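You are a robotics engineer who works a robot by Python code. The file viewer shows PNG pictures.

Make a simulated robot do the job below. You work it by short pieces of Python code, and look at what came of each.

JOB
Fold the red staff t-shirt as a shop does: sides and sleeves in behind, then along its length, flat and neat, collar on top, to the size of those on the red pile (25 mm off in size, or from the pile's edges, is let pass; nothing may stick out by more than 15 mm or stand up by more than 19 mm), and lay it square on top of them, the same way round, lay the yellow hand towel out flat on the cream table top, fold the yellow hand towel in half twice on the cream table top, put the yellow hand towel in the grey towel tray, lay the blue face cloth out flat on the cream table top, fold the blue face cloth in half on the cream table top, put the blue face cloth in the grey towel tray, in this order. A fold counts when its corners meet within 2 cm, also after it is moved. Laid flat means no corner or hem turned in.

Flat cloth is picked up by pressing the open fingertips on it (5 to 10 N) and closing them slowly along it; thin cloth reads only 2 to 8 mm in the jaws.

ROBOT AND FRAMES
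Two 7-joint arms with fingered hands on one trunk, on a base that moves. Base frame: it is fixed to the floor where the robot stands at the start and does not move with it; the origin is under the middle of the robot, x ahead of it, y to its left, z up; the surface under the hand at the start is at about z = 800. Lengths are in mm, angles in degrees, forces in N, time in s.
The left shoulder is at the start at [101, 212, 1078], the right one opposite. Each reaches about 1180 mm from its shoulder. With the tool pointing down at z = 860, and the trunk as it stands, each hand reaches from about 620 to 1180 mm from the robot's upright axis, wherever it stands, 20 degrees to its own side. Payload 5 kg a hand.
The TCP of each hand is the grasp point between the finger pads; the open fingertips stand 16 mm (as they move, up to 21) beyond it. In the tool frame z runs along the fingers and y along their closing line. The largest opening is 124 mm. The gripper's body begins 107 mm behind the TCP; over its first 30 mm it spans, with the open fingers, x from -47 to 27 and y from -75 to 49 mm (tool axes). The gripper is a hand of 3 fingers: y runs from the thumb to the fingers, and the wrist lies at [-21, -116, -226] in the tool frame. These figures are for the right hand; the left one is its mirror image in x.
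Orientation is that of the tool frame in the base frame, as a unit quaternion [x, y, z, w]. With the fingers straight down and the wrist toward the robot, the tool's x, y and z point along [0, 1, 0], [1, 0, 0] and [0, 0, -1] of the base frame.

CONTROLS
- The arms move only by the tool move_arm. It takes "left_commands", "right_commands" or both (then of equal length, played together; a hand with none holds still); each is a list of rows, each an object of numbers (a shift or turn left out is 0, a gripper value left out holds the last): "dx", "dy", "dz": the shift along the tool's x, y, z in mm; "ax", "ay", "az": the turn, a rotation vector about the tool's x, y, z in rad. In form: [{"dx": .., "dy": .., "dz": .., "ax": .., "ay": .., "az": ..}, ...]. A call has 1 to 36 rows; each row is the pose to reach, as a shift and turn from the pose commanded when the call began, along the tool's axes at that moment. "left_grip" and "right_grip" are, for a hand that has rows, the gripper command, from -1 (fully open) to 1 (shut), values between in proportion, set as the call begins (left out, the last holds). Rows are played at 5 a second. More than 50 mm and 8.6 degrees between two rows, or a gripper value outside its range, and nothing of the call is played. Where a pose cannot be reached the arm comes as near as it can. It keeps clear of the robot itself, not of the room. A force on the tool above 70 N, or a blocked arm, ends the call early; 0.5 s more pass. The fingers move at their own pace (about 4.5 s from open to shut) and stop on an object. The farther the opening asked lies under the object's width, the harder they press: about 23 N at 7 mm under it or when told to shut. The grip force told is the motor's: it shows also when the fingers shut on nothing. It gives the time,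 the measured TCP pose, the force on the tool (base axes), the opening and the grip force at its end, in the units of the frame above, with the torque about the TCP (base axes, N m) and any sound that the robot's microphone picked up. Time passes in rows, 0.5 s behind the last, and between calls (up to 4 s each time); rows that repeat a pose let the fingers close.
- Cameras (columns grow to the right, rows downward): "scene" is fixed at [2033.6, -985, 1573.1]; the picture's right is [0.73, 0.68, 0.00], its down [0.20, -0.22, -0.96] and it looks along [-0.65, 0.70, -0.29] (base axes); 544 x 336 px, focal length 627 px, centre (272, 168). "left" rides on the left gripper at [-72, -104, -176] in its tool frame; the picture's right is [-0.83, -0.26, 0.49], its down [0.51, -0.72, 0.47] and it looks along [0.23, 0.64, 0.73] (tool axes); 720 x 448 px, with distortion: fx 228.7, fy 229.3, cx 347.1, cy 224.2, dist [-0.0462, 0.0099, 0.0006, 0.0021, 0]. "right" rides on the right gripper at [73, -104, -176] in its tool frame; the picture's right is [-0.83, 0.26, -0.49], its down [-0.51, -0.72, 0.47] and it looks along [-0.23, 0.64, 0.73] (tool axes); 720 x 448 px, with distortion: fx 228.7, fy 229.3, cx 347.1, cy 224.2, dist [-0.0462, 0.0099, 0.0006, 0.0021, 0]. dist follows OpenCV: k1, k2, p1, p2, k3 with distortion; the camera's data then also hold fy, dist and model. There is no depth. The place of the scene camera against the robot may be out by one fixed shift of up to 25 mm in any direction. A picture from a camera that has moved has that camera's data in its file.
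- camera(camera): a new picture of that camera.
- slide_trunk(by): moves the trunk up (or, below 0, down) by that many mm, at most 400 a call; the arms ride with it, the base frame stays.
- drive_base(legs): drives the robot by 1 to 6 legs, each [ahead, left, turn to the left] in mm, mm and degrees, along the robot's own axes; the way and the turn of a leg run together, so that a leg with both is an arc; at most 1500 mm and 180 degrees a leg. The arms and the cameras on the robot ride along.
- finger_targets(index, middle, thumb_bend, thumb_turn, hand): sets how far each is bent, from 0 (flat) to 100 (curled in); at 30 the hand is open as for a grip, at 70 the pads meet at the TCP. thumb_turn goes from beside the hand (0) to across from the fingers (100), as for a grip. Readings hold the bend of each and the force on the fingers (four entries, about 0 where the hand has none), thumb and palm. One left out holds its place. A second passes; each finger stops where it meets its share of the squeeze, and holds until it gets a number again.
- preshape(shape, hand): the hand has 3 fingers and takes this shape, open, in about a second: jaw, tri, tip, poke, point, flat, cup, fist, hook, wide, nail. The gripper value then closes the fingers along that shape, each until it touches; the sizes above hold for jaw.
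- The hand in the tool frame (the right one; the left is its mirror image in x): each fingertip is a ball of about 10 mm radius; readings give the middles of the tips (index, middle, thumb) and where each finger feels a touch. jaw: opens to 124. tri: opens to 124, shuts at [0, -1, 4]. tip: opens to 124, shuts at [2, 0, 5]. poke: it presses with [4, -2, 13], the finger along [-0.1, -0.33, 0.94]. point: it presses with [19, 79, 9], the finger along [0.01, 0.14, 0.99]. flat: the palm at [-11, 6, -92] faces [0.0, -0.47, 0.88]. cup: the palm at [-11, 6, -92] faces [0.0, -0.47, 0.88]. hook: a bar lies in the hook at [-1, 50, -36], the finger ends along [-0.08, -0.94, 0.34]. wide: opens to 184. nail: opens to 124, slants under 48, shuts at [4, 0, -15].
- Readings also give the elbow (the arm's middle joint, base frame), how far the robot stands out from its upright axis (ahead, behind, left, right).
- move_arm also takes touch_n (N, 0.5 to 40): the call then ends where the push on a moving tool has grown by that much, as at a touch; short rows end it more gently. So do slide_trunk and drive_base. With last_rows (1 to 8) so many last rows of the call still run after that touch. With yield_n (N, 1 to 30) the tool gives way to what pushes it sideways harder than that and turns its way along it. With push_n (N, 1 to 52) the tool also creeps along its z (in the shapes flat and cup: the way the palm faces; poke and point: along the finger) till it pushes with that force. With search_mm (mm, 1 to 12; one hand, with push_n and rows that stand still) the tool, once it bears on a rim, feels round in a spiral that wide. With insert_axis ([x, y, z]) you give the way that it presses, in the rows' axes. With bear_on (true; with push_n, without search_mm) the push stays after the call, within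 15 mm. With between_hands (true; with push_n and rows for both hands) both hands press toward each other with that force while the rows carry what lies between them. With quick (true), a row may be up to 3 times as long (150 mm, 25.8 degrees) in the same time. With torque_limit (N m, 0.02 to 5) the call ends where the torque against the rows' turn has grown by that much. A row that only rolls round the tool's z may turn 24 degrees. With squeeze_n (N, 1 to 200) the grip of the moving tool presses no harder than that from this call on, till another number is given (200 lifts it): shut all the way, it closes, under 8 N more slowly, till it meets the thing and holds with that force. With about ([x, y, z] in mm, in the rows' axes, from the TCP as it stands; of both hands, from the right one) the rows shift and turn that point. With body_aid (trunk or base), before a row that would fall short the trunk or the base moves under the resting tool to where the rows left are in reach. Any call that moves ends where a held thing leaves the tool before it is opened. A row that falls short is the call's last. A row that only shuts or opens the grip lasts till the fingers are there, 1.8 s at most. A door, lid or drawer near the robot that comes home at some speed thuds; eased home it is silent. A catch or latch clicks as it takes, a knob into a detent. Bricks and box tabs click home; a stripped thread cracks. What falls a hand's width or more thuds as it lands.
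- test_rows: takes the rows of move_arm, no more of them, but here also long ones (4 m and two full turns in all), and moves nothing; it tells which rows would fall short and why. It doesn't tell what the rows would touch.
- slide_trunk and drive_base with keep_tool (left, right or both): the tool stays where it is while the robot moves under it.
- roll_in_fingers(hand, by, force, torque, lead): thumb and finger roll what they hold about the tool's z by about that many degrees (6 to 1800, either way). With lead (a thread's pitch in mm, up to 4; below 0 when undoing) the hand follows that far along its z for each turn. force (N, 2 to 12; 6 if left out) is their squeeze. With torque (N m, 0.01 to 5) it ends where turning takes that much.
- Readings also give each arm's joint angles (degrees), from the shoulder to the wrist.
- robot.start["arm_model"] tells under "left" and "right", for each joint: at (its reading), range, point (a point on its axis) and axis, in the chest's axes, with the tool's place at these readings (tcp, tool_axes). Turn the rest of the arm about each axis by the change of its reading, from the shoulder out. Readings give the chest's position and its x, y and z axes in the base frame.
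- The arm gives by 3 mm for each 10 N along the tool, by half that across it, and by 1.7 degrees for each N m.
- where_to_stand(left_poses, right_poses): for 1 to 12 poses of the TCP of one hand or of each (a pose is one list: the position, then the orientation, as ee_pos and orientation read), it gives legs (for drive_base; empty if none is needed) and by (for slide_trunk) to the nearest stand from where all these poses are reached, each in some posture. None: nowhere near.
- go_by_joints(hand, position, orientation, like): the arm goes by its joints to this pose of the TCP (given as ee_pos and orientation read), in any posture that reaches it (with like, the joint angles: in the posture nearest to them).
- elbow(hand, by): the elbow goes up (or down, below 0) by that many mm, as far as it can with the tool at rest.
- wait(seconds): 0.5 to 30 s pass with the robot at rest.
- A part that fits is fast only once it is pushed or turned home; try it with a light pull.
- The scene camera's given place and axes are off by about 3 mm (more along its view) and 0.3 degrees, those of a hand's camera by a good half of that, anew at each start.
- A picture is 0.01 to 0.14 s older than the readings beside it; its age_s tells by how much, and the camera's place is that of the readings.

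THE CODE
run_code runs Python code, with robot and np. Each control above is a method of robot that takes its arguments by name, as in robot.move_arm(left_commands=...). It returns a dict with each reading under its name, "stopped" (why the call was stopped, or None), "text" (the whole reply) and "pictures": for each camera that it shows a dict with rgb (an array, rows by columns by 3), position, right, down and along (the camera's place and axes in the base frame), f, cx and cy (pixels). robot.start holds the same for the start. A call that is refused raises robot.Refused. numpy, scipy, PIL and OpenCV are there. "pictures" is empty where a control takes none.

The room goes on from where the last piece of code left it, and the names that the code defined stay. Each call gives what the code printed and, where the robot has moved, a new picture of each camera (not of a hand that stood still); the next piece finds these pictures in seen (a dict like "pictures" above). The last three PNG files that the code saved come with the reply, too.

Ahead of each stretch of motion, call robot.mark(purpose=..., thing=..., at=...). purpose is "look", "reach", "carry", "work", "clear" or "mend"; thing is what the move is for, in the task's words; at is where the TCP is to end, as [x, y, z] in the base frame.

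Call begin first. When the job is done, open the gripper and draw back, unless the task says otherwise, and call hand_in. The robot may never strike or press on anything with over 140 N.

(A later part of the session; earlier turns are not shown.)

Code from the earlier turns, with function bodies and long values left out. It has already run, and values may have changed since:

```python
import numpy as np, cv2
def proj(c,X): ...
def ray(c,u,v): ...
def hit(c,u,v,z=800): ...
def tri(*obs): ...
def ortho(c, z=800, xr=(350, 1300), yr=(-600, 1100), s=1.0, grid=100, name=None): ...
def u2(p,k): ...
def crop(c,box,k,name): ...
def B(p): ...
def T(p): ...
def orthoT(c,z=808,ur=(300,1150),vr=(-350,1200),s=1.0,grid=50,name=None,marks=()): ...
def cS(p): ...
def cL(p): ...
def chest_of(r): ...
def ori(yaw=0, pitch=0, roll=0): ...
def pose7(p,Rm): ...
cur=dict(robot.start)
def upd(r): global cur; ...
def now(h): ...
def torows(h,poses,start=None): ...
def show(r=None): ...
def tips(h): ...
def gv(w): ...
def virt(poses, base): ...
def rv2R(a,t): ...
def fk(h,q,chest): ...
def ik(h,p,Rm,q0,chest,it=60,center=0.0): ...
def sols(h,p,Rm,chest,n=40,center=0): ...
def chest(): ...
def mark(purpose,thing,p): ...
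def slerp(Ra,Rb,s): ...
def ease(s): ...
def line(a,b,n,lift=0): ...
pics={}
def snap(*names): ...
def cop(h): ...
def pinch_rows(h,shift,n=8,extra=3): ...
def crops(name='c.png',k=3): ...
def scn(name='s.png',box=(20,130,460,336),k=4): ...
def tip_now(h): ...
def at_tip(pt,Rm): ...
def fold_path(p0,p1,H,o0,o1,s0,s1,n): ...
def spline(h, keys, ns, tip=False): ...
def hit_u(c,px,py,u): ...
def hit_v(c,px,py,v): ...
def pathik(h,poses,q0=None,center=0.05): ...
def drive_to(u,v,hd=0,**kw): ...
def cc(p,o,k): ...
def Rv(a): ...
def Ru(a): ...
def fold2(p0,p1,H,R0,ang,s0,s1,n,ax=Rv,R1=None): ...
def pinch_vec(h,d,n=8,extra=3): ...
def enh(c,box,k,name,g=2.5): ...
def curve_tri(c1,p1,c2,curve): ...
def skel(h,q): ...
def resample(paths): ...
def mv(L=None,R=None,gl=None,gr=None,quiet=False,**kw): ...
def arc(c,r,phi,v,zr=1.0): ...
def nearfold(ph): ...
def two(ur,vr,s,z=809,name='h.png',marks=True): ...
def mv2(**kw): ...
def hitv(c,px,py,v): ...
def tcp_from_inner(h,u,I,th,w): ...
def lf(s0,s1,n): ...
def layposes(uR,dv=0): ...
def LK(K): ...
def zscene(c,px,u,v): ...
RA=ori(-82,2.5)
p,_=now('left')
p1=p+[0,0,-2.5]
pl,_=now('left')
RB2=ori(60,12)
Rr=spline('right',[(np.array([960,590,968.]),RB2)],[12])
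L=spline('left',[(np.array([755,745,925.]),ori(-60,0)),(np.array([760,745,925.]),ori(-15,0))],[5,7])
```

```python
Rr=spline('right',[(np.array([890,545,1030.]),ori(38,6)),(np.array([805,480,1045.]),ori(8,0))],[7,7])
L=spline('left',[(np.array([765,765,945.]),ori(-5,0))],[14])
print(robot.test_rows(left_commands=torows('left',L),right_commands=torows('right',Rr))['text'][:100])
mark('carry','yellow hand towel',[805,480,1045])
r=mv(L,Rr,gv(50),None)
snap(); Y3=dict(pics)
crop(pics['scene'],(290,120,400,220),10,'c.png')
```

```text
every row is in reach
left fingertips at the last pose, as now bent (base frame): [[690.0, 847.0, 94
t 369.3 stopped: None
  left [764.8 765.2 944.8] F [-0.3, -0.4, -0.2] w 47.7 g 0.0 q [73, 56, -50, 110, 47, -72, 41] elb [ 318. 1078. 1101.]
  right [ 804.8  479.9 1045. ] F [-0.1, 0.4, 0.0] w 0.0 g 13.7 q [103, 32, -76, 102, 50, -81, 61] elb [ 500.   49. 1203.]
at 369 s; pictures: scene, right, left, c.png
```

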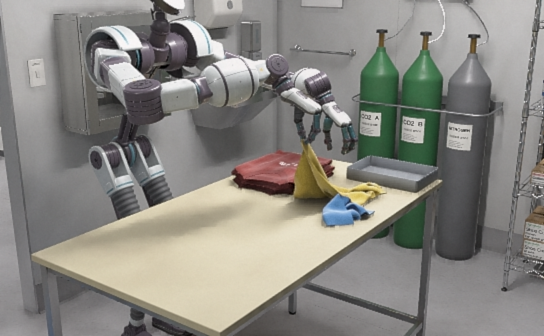

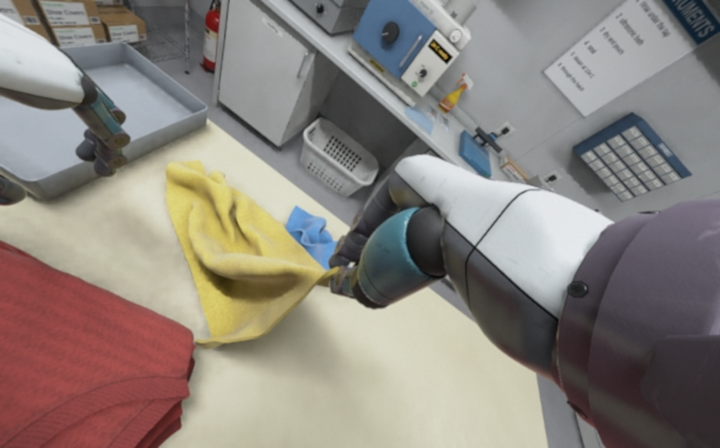

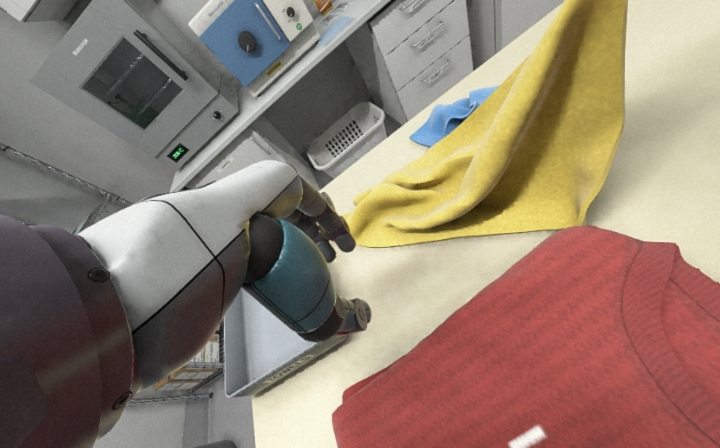

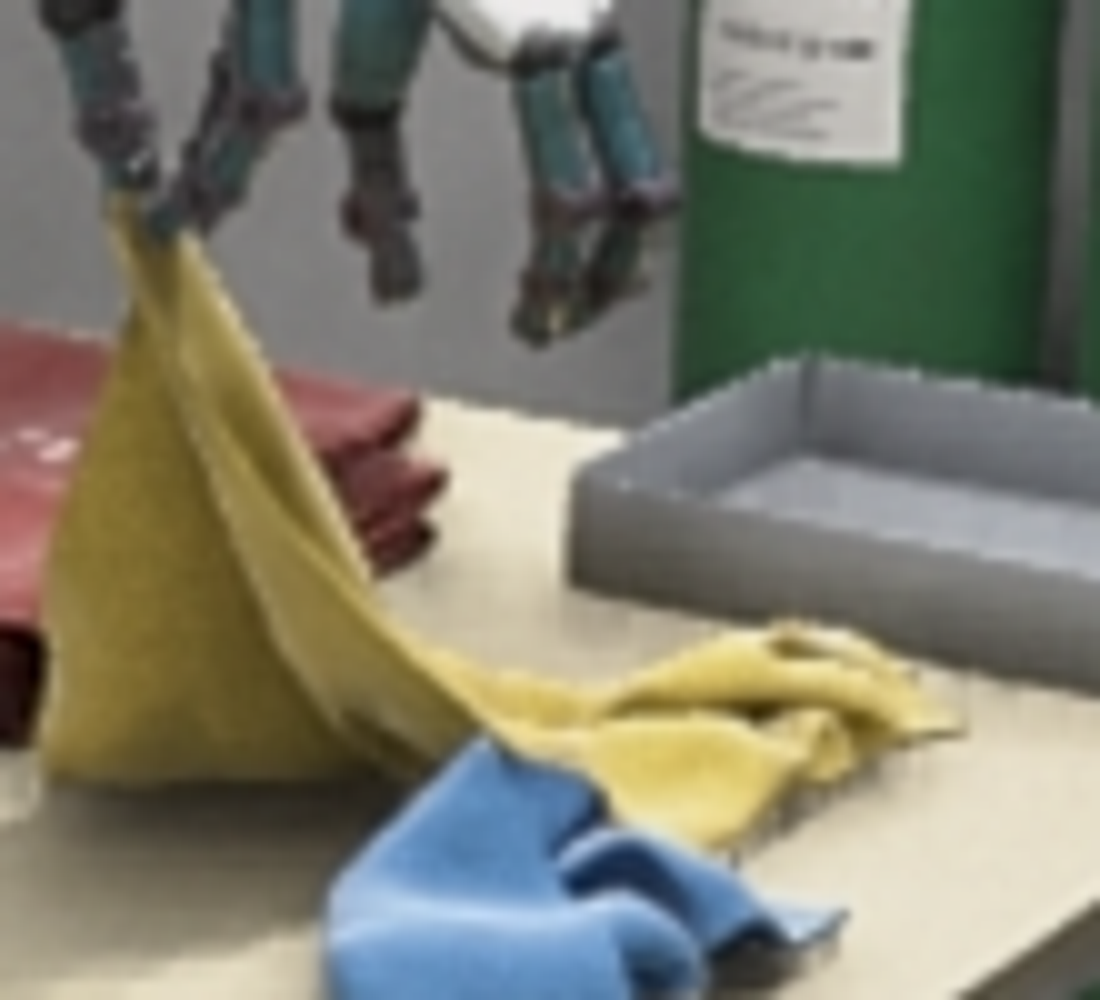

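```python
two((650,1020),(380,800),2.1,z=812)
crop(pics['left'],(520,130,660,270),7,'a.png'); crop(pics['right'],(170,250,340,380),6,'b.png')
print(tips('right'))
```

```text
[[ 809.90880743  489.00516074 1039.31459891]
 [ 811.76969228  465.43716775 1040.01944922]
 [ 794.18072791  478.64151176 1041.16994107]]
at 369 s; pictures: h.png, a.png, b.png
```

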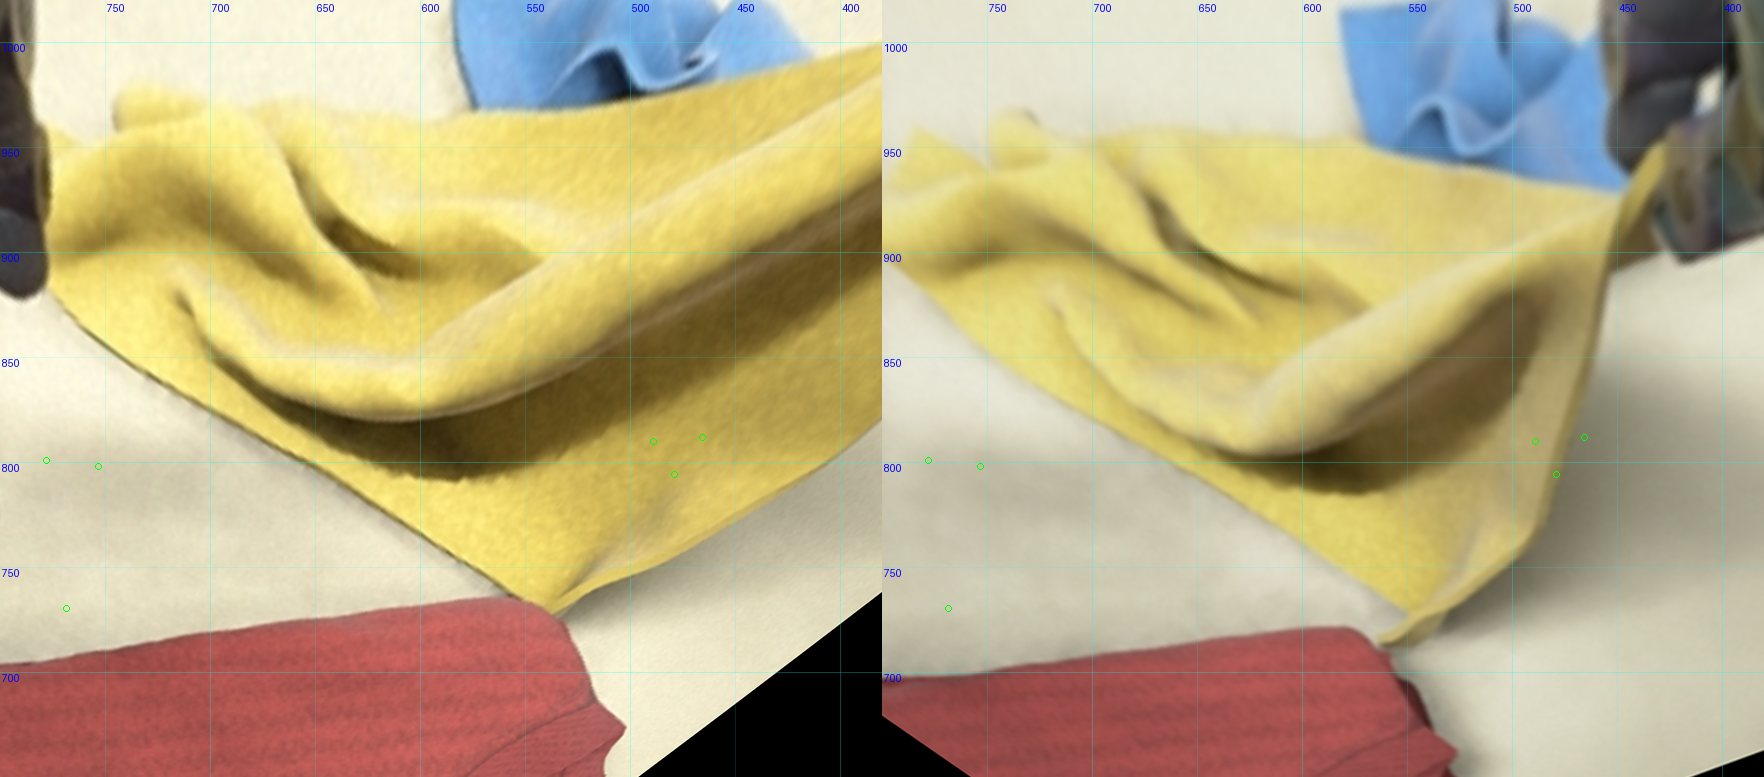

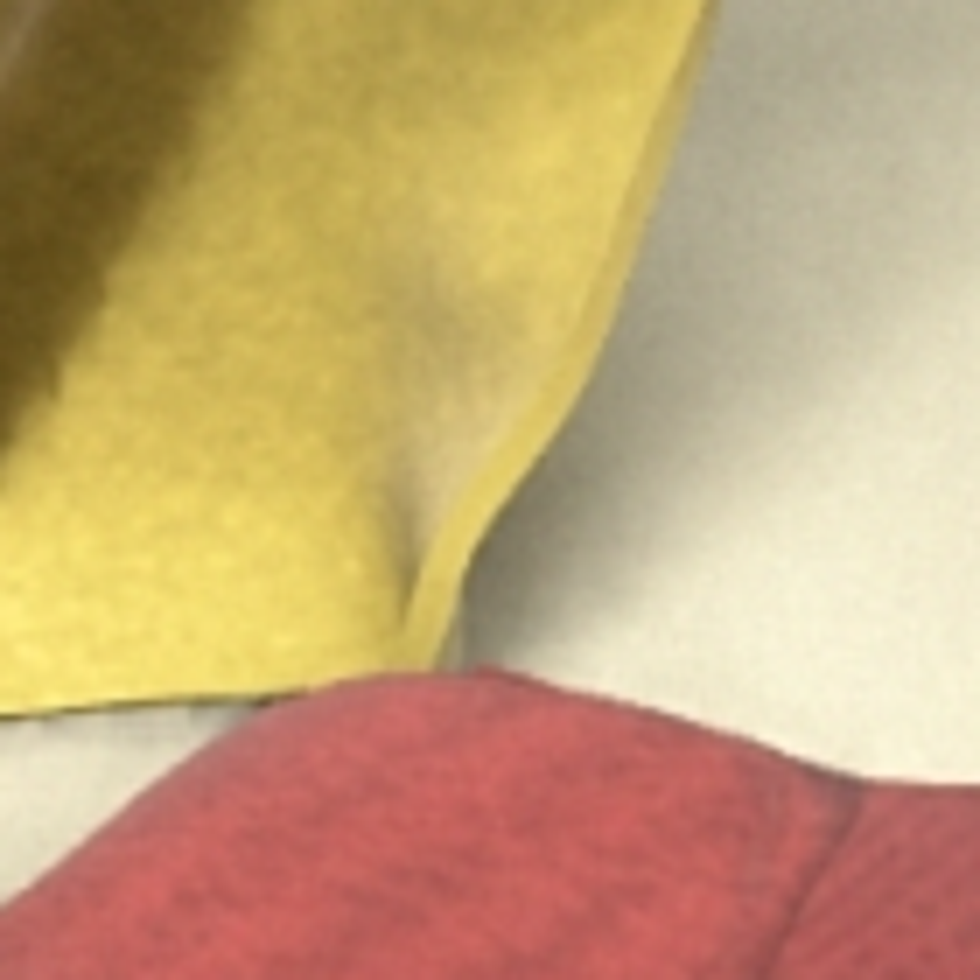

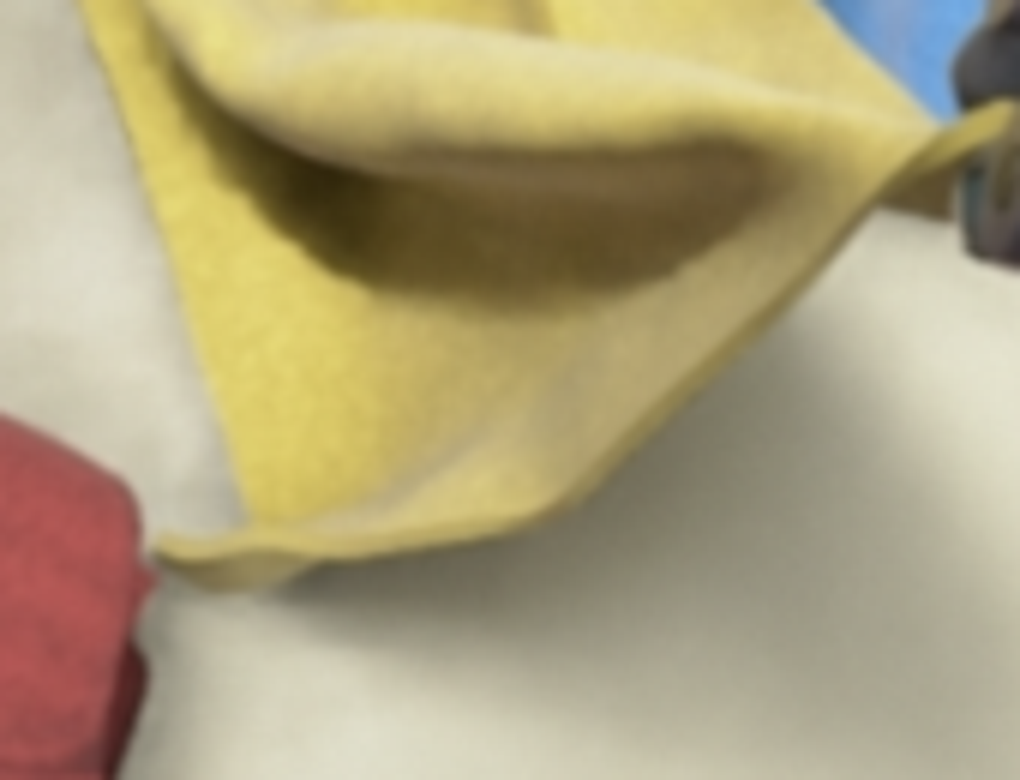

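```python
mark('carry','yellow hand towel',[805,164,1045])
r=drive_to(21,170,0)
snap(); Y4=dict(pics)
print(now('left')[0],now('right')[0])
two((620,1060),(80,620),1.7,z=812)
crop(pics['scene'],(250,130,400,250),7,'c.png')
```

```text
t 373.0 stopped: None
  left [764.  449.6 945.2] F [-0.1, -0.3, -0.4] w 47.7 g 0.1 q [73, 56, -50, 110, 47, -72, 41] elb [ 316.  761. 1101.]
  right [ 804.   164.4 1044.9] F [-0.3, 0.6, 0.1] w 0.0 g 14.1 q [103, 32, -76, 102, 50, -81, 60] elb [ 501. -267. 1203.]
base [ 23. 164.   0.] 0.0
[763.97322039 449.5939485  945.2       ] [ 804.04777473  164.42261387 1044.9       ]
at 373 s; pictures: scene, right, left, h.png, c.png
```

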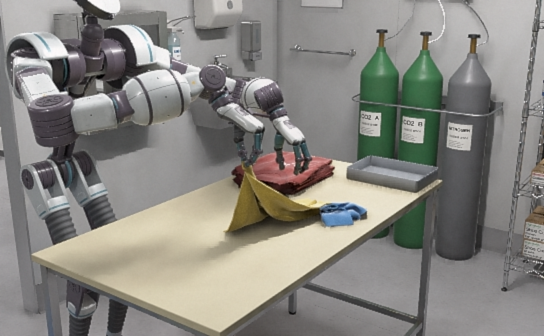

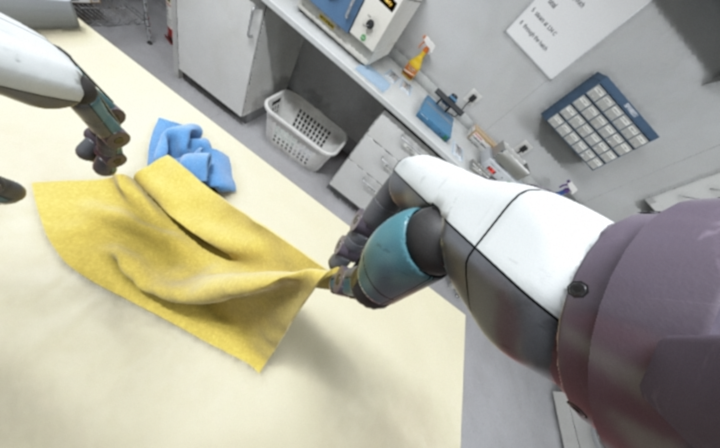

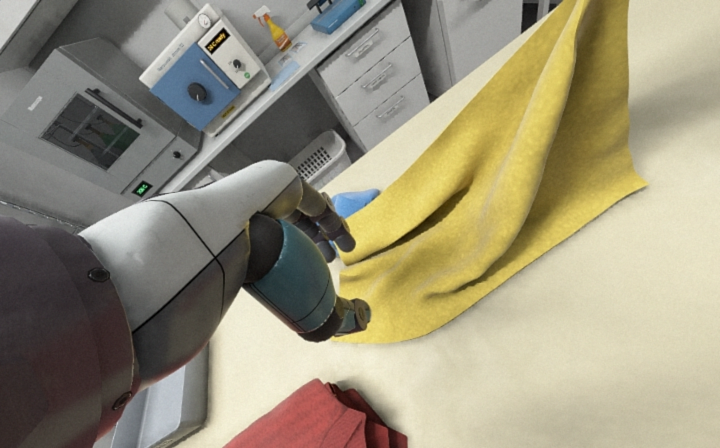

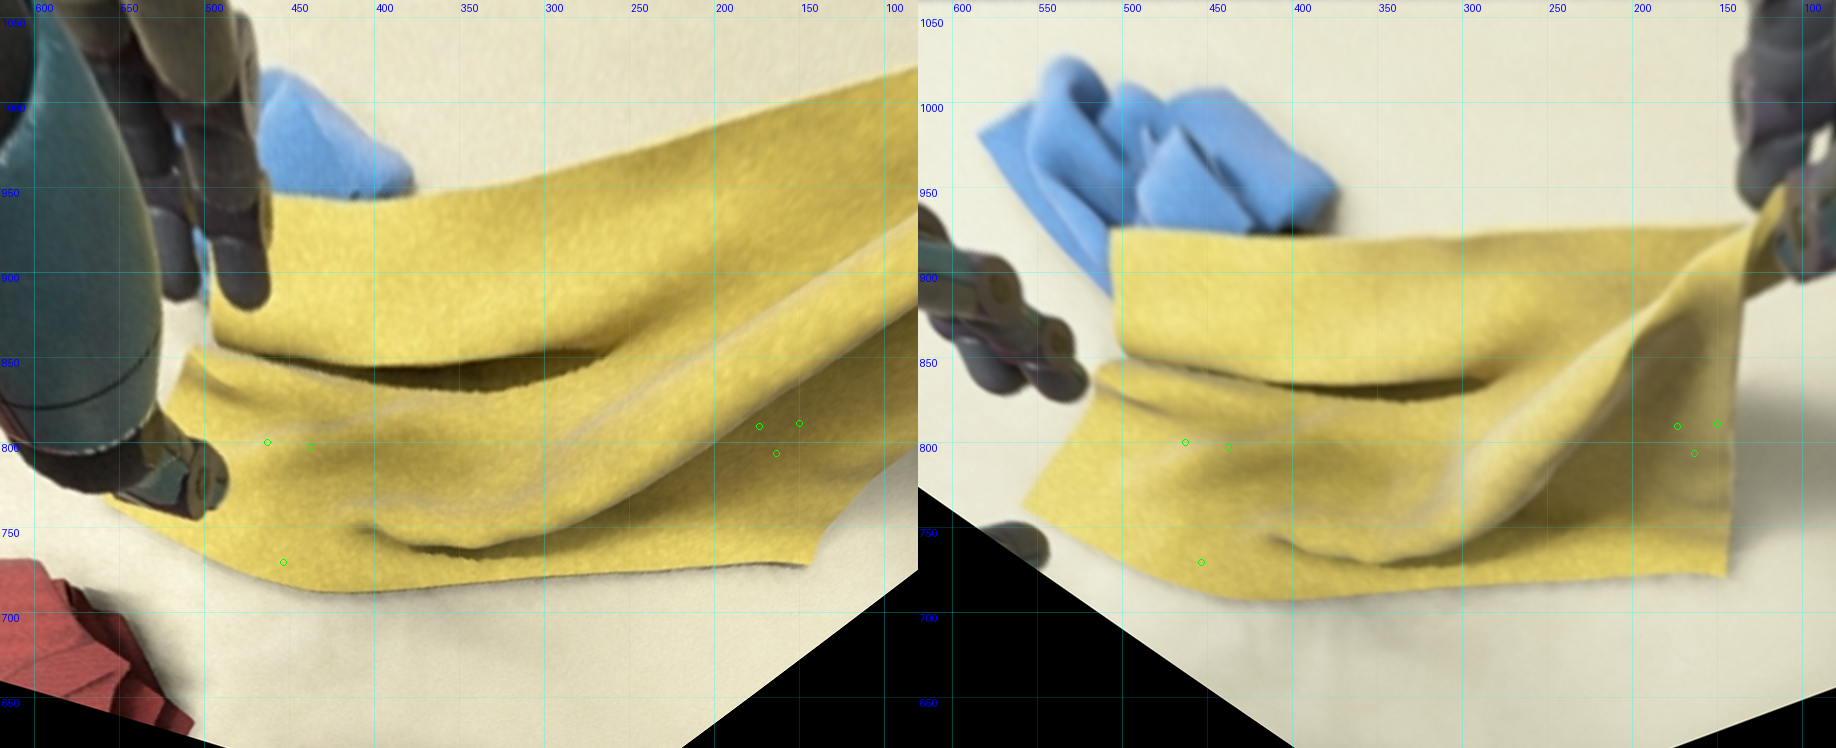

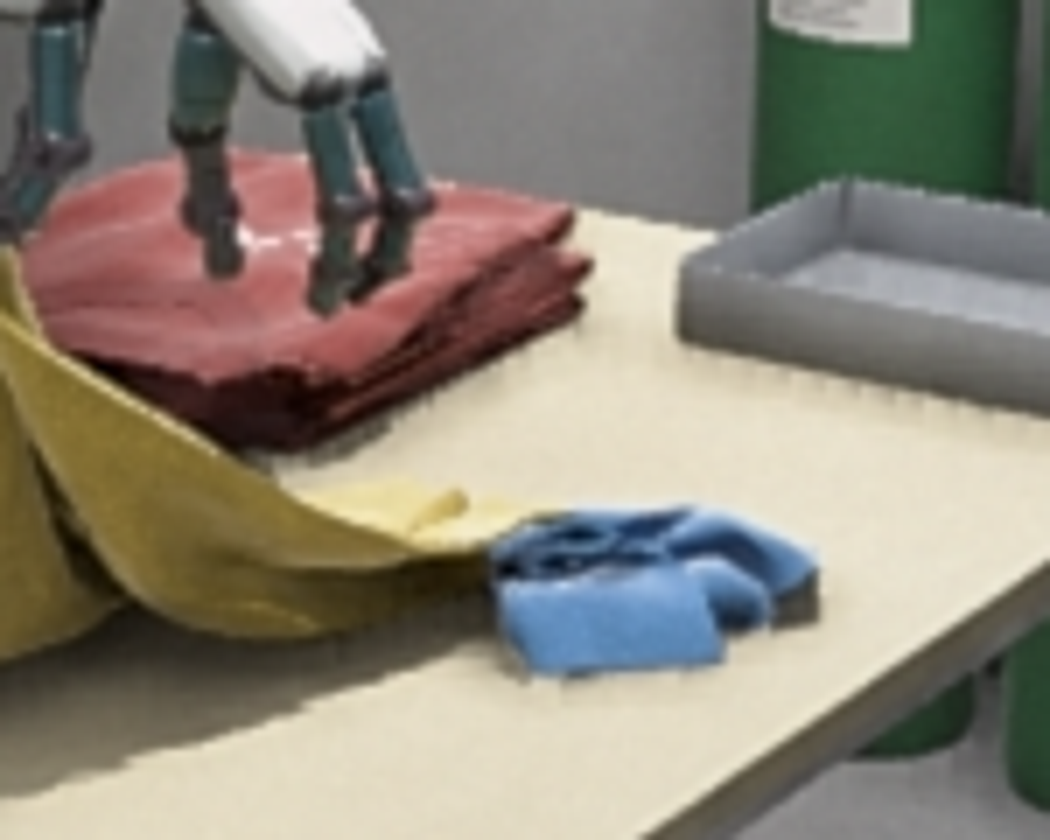

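```python
X,res=tri((pics['left'],647.5,185),(pics['right'],259,373)); print(T(X),res)
Rr=spline('right',[(np.array([870,152,1028.]),ori(50,0)),(np.array([930,146,982.]),ori(85,0))],[7,7]); Rr=Rr+[Rr[-1]]*4
L=spline('left',[(np.array([715,330,945.]),ori(-50,0)),(np.array([735,185,905.]),ori(-88,0))],[9,9])
print(robot.test_rows(left_commands=torows('left',L),right_commands=torows('right',Rr))['text'][:100])
mark('reach','yellow hand towel corner',[750,150,822])
r=mv(L,Rr,gv(40),None)
snap(); Y5=dict(pics)
two((660,980),(40,360),2.4,z=812)
crop(pics['scene'],(200,140,350,260),7,'c.png')
```

```text
[723.75124832 145.93069736 813.35901952] [np.float64(3.5), np.float64(3.5)]
every row is in reach
left fingertips at the last pose, as now bent (base frame): [[703.0, 240.0, 90
t 377.5 stopped: None
  left [735.3 184.2 904.2] F [-0.2, -0.2, -0.2] w 39.5 g 0.0 q [81, 33, -59, 92, 86, -72, -40] elb [ 444.  611. 1061.]
  right [930.4 144.9 982.3] F [-0.4, 0.3, 0.1] w 0.0 g 14.0 q [101, 17, -68, 50, 100, -75, -59] elb [ 539. -156. 1182.]
at 378 s; pictures: scene, right, left, h.png, c.png
```

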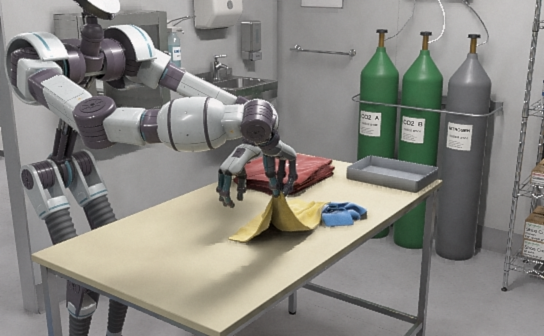

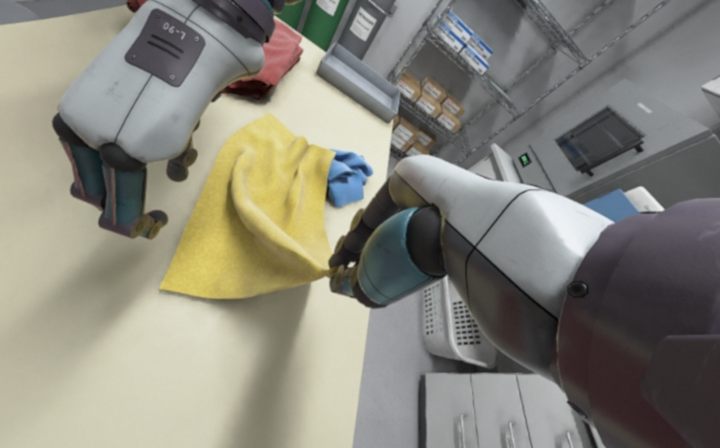

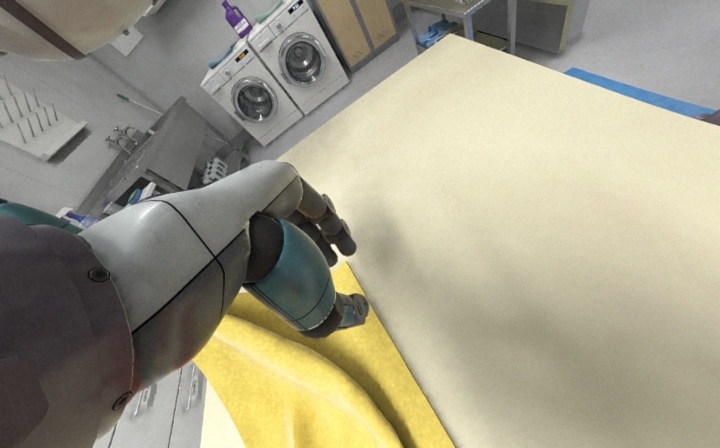

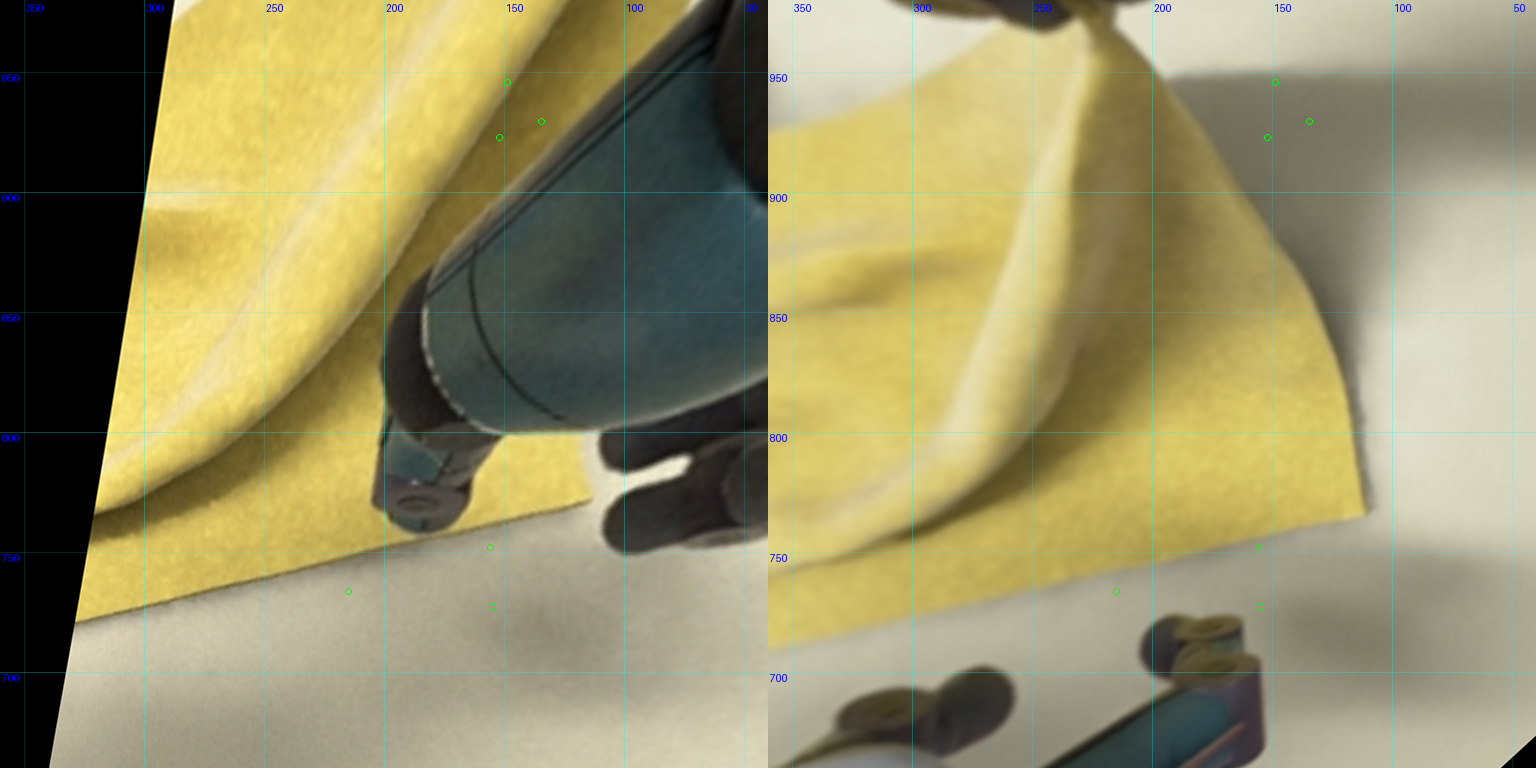

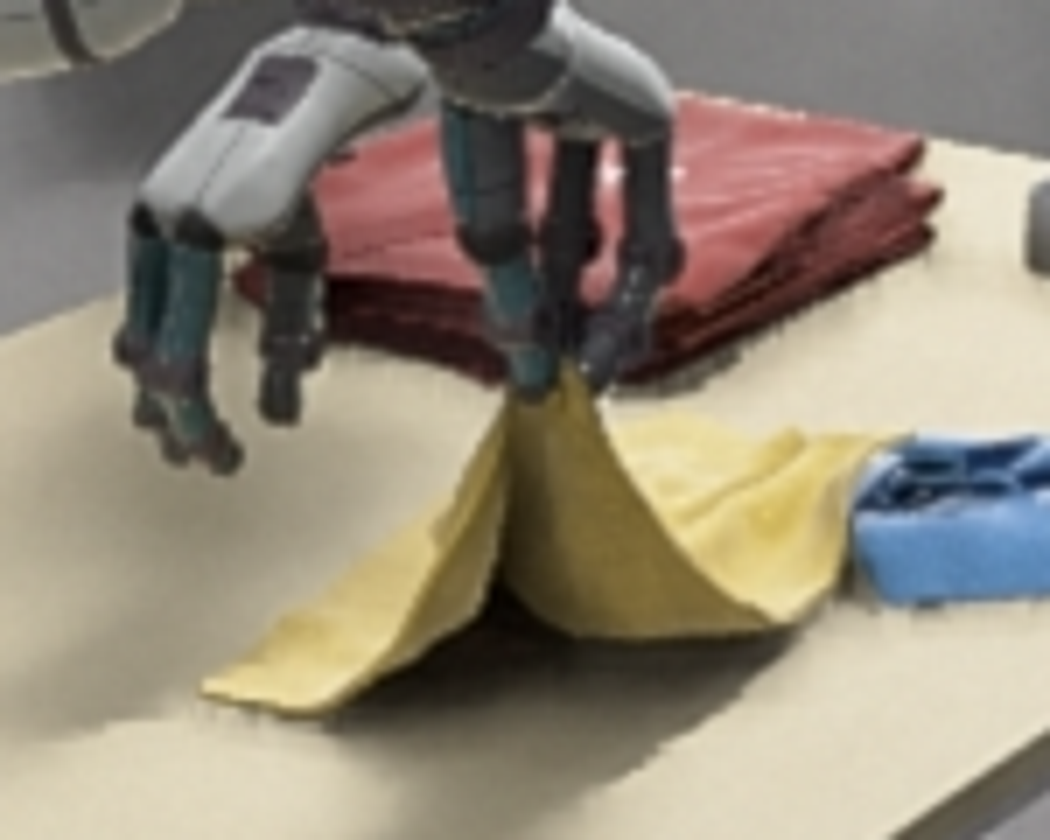

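```python
RA=ori(-78,1.2)
L=spline('left',[(np.array([778,160,858.]),RA),(np.array([784,157,828.]),RA)],[5,4])
r=mv(L,None,gv(45))
r=mv([L[-1]]*6,None,push_n=8)
print(tips('left'),cur['left_finger forces'])
snap()
crop(pics['left'],(280,180,460,360),5,'a.png'); crop(pics['right'],(130,160,310,340),5,'b.png')
```

```text
t 379.7 stopped: None
  left [783.7 157.1 828.3] F [0.1, -0.5, -0.2] w 45.2 g 0.0 q [78, 28, -61, 82, 80, -63, -37] elb [ 447.  572. 1031.]
  right [930.4 144.8 982.4] F [-0.3, 0.3, 0.2] w 0.0 g 13.9 q [101, 17, -68, 50, 100, -75, -59] elb [ 539. -156. 1182.]
t 381.1 stopped: None
  left [784.6 156.2 819.9] F [-0.5, -0.2, 8.9] w 44.6 g 0.0 q [77, 27, -61, 82, 79, -63, -37] elb [ 447.  571. 1028.]
  right [929.8 144.7 982.3] F [-0.3, 0.3, 0.2] w 0.0 g 14.2 q [101, 17, -68, 50, 100, -75, -59] elb [ 539. -156. 1182.]
[[782.45207172 122.63188207 815.55870674]
 [806.9284557  128.67020671 815.96523182]
 [778.31143962 188.61929784 815.05261797]] [0.0, 0.1, 0.1, 0.1, 0.1, 0.1]
at 381 s; pictures: scene, left, a.png, b.png
```

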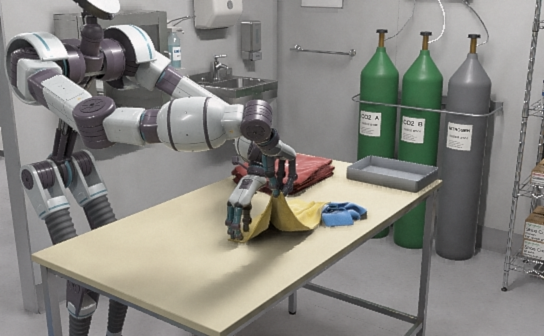

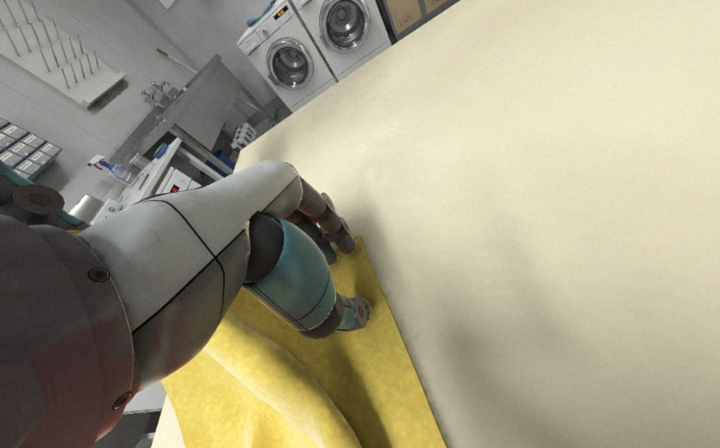

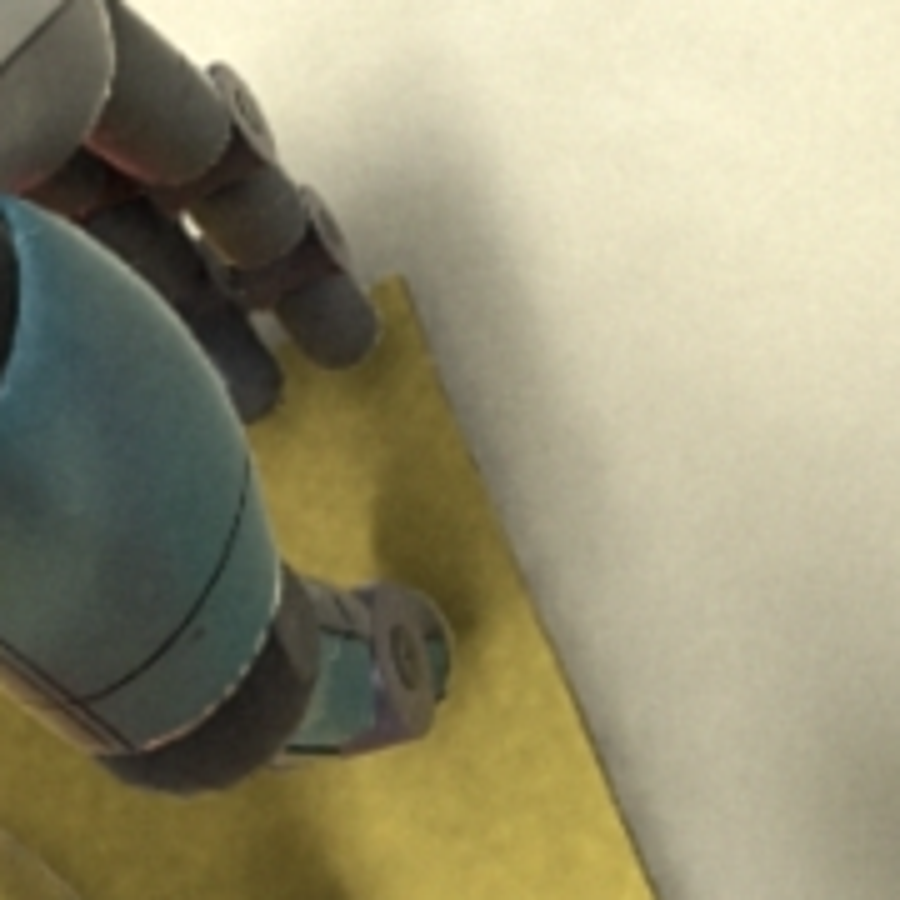

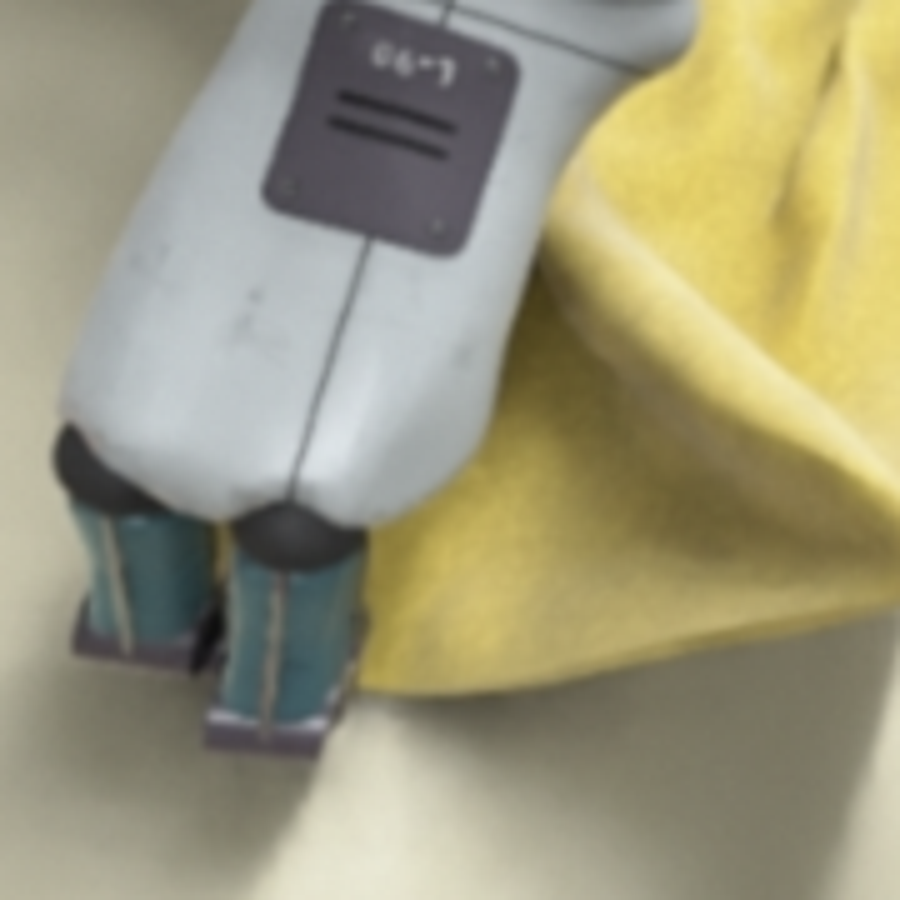

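```python
r=mv(pinch_vec('left',-RA[:,1]*np.array([1,1,0])*8,8,4),None,1,push_n=8)
print(tips('left'),cur['left_finger forces'])
pl,_=now('left')
mark('carry','yellow hand towel',[770,160,900])
L=spline('left',[(pl+[-3,0,25],RA),(pl+[-12,-4,70],RA)],[3,3])
r=mv(L,None)
snap()
crop(pics['left'],(280,180,460,360),5,'a.png'); crop(pics['right'],(100,160,340,340),5,'b.png')
```

```text
t 383.8 stopped: None
  left [782.  162.6 820.6] F [0.9, -2.2, 8.0] w 0.0 g 14.2 q [77, 28, -60, 83, 79, -63, -38] elb [ 443.  576. 1027.]
  right [930.  144.6 982.5] F [-0.8, 0.4, -0.2] w 0.0 g 14.2 q [101, 17, -68, 50, 100, -75, -59] elb [ 539. -156. 1182.]
[[775.94658846 154.39082537 814.69522107]
 [798.15103993 160.02619133 816.06086574]
 [779.46244674 177.42636117 815.04569376]] [0.0, 0.1, 0.0, 0.0, 0.0, 0.1]
t 385.5 stopped: None
  left [770.  159.9 885.7] F [0.0, -0.3, -0.4] w 0.0 g 14.2 q [80, 29, -59, 88, 80, -67, -32] elb [ 452.  587. 1049.]
  right [930.3 144.8 982.2] F [-0.3, 0.4, 0.4] w 0.0 g 14.4 q [101, 17, -68, 50, 100, -75, -59] elb [ 539. -156. 1182.]
at 386 s; pictures: scene, left, a.png, b.png
```

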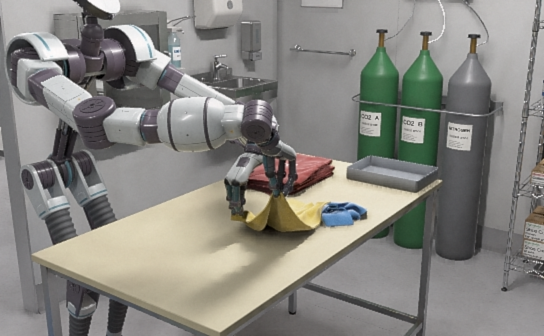

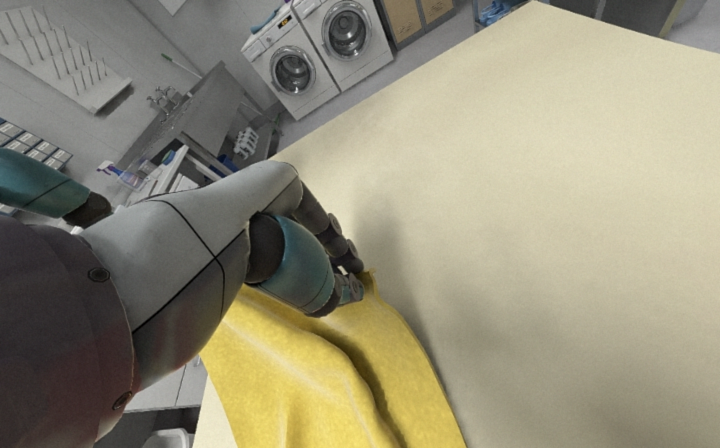

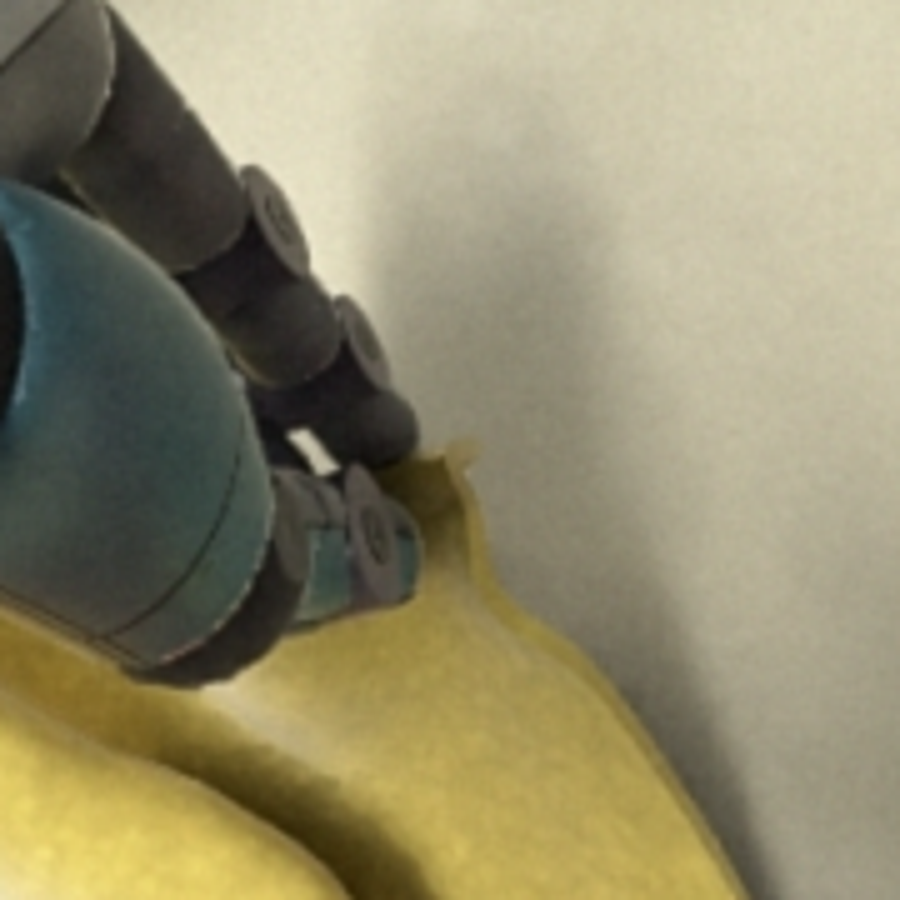

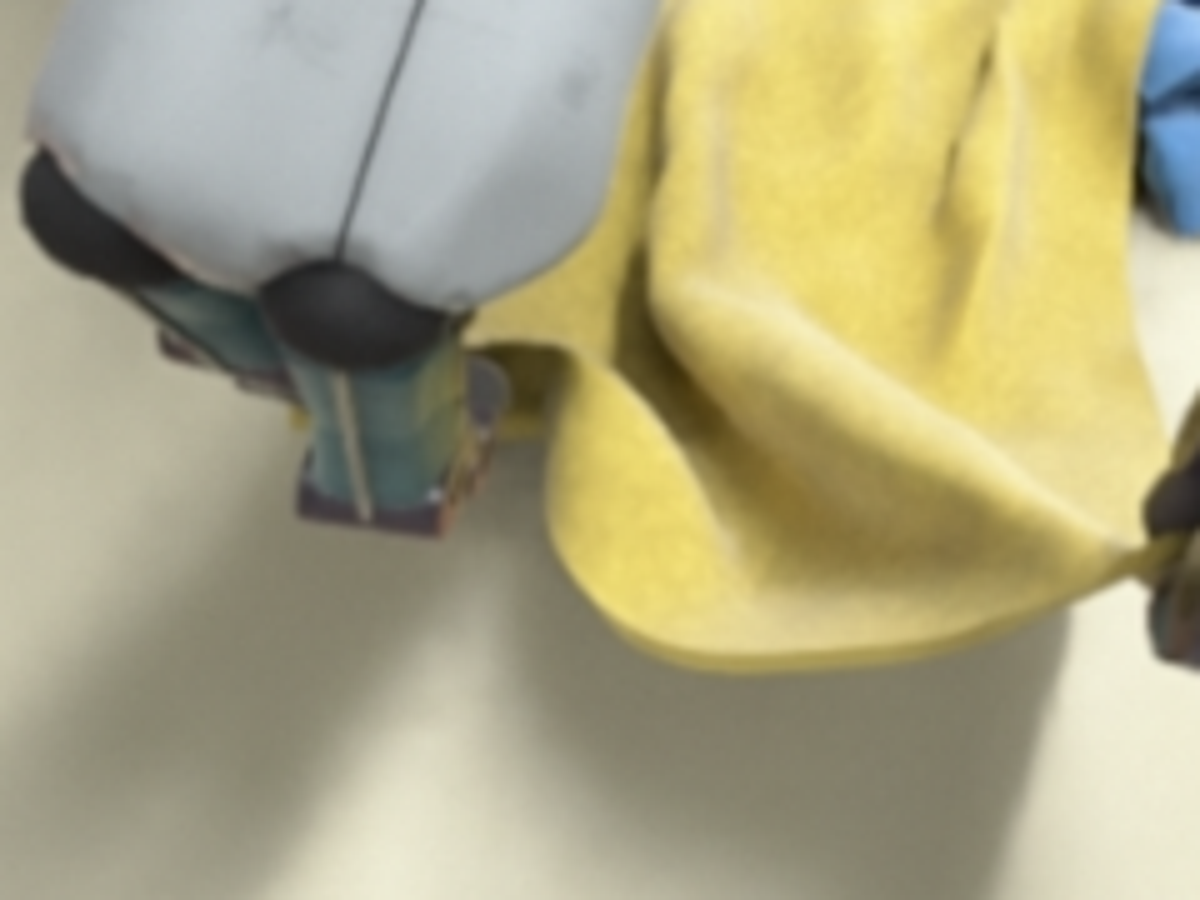

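```python
L=spline('left',[(np.array([700,150,1010.]),ori(-86,0)),(np.array([630,140,1225.]),ori(-90,0))],[8,11])
Rr=spline('right',[(np.array([905,145,1040.]),ori(88,0)),(np.array([855,140,1225.]),ori(90,0))],[8,11])
print([round(np.linalg.norm(a[0]-b[0])) for a,b in zip(L,Rr)])
print(robot.test_rows(left_commands=torows('left',L),right_commands=torows('right',Rr))['text'][:300])
```

```text
[188, 189, 190, 193, 196, 200, 204, 207, 210, 212, 215, 217, 219, 221, 222, 224, 224, 225, 225]
every row is in reach
left fingertips at the last pose, as now bent (base frame): [[600.0, 209.0, 1220.0], [623.0, 213.0, 1221.0], [606.0, 231.0, 1221.0]]
right fingertips at the last pose, as now bent (base frame): [[821.0, 251.0, 1219.0], [845.0, 253.0, 1221.0], [832.0, 235.0, 1221.0]]
at 386 s; pictures: scene
```

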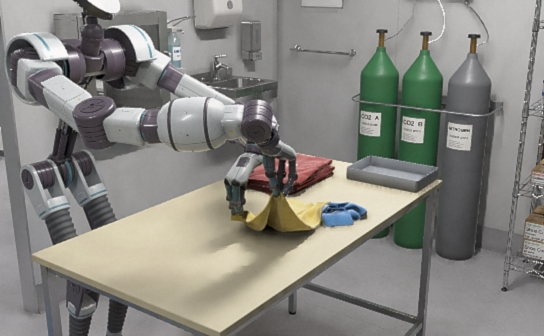

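```python
mark('carry','yellow hand towel',[630,140,1225])
r=mv(L,Rr)
snap(); Y6=dict(pics)
crop(pics['scene'],(170,60,380,260),5,'c.png')
```

```text
t 390.0 stopped: None
  left [ 629.9  139.  1225.5] F [-0.1, -0.3, -0.7] w 0.0 g 14.1 q [101, 30, -51, 107, 98, -88, -14] elb [ 506.  593. 1203.]
  right [ 854.6  140.  1224.8] F [-0.2, 0.3, -0.1] w 0.0 g 14.6 q [114, 23, -64, 64, 106, -88, -46] elb [ 534. -205. 1287.]
at 390 s; pictures: scene, right, left, c.png
```

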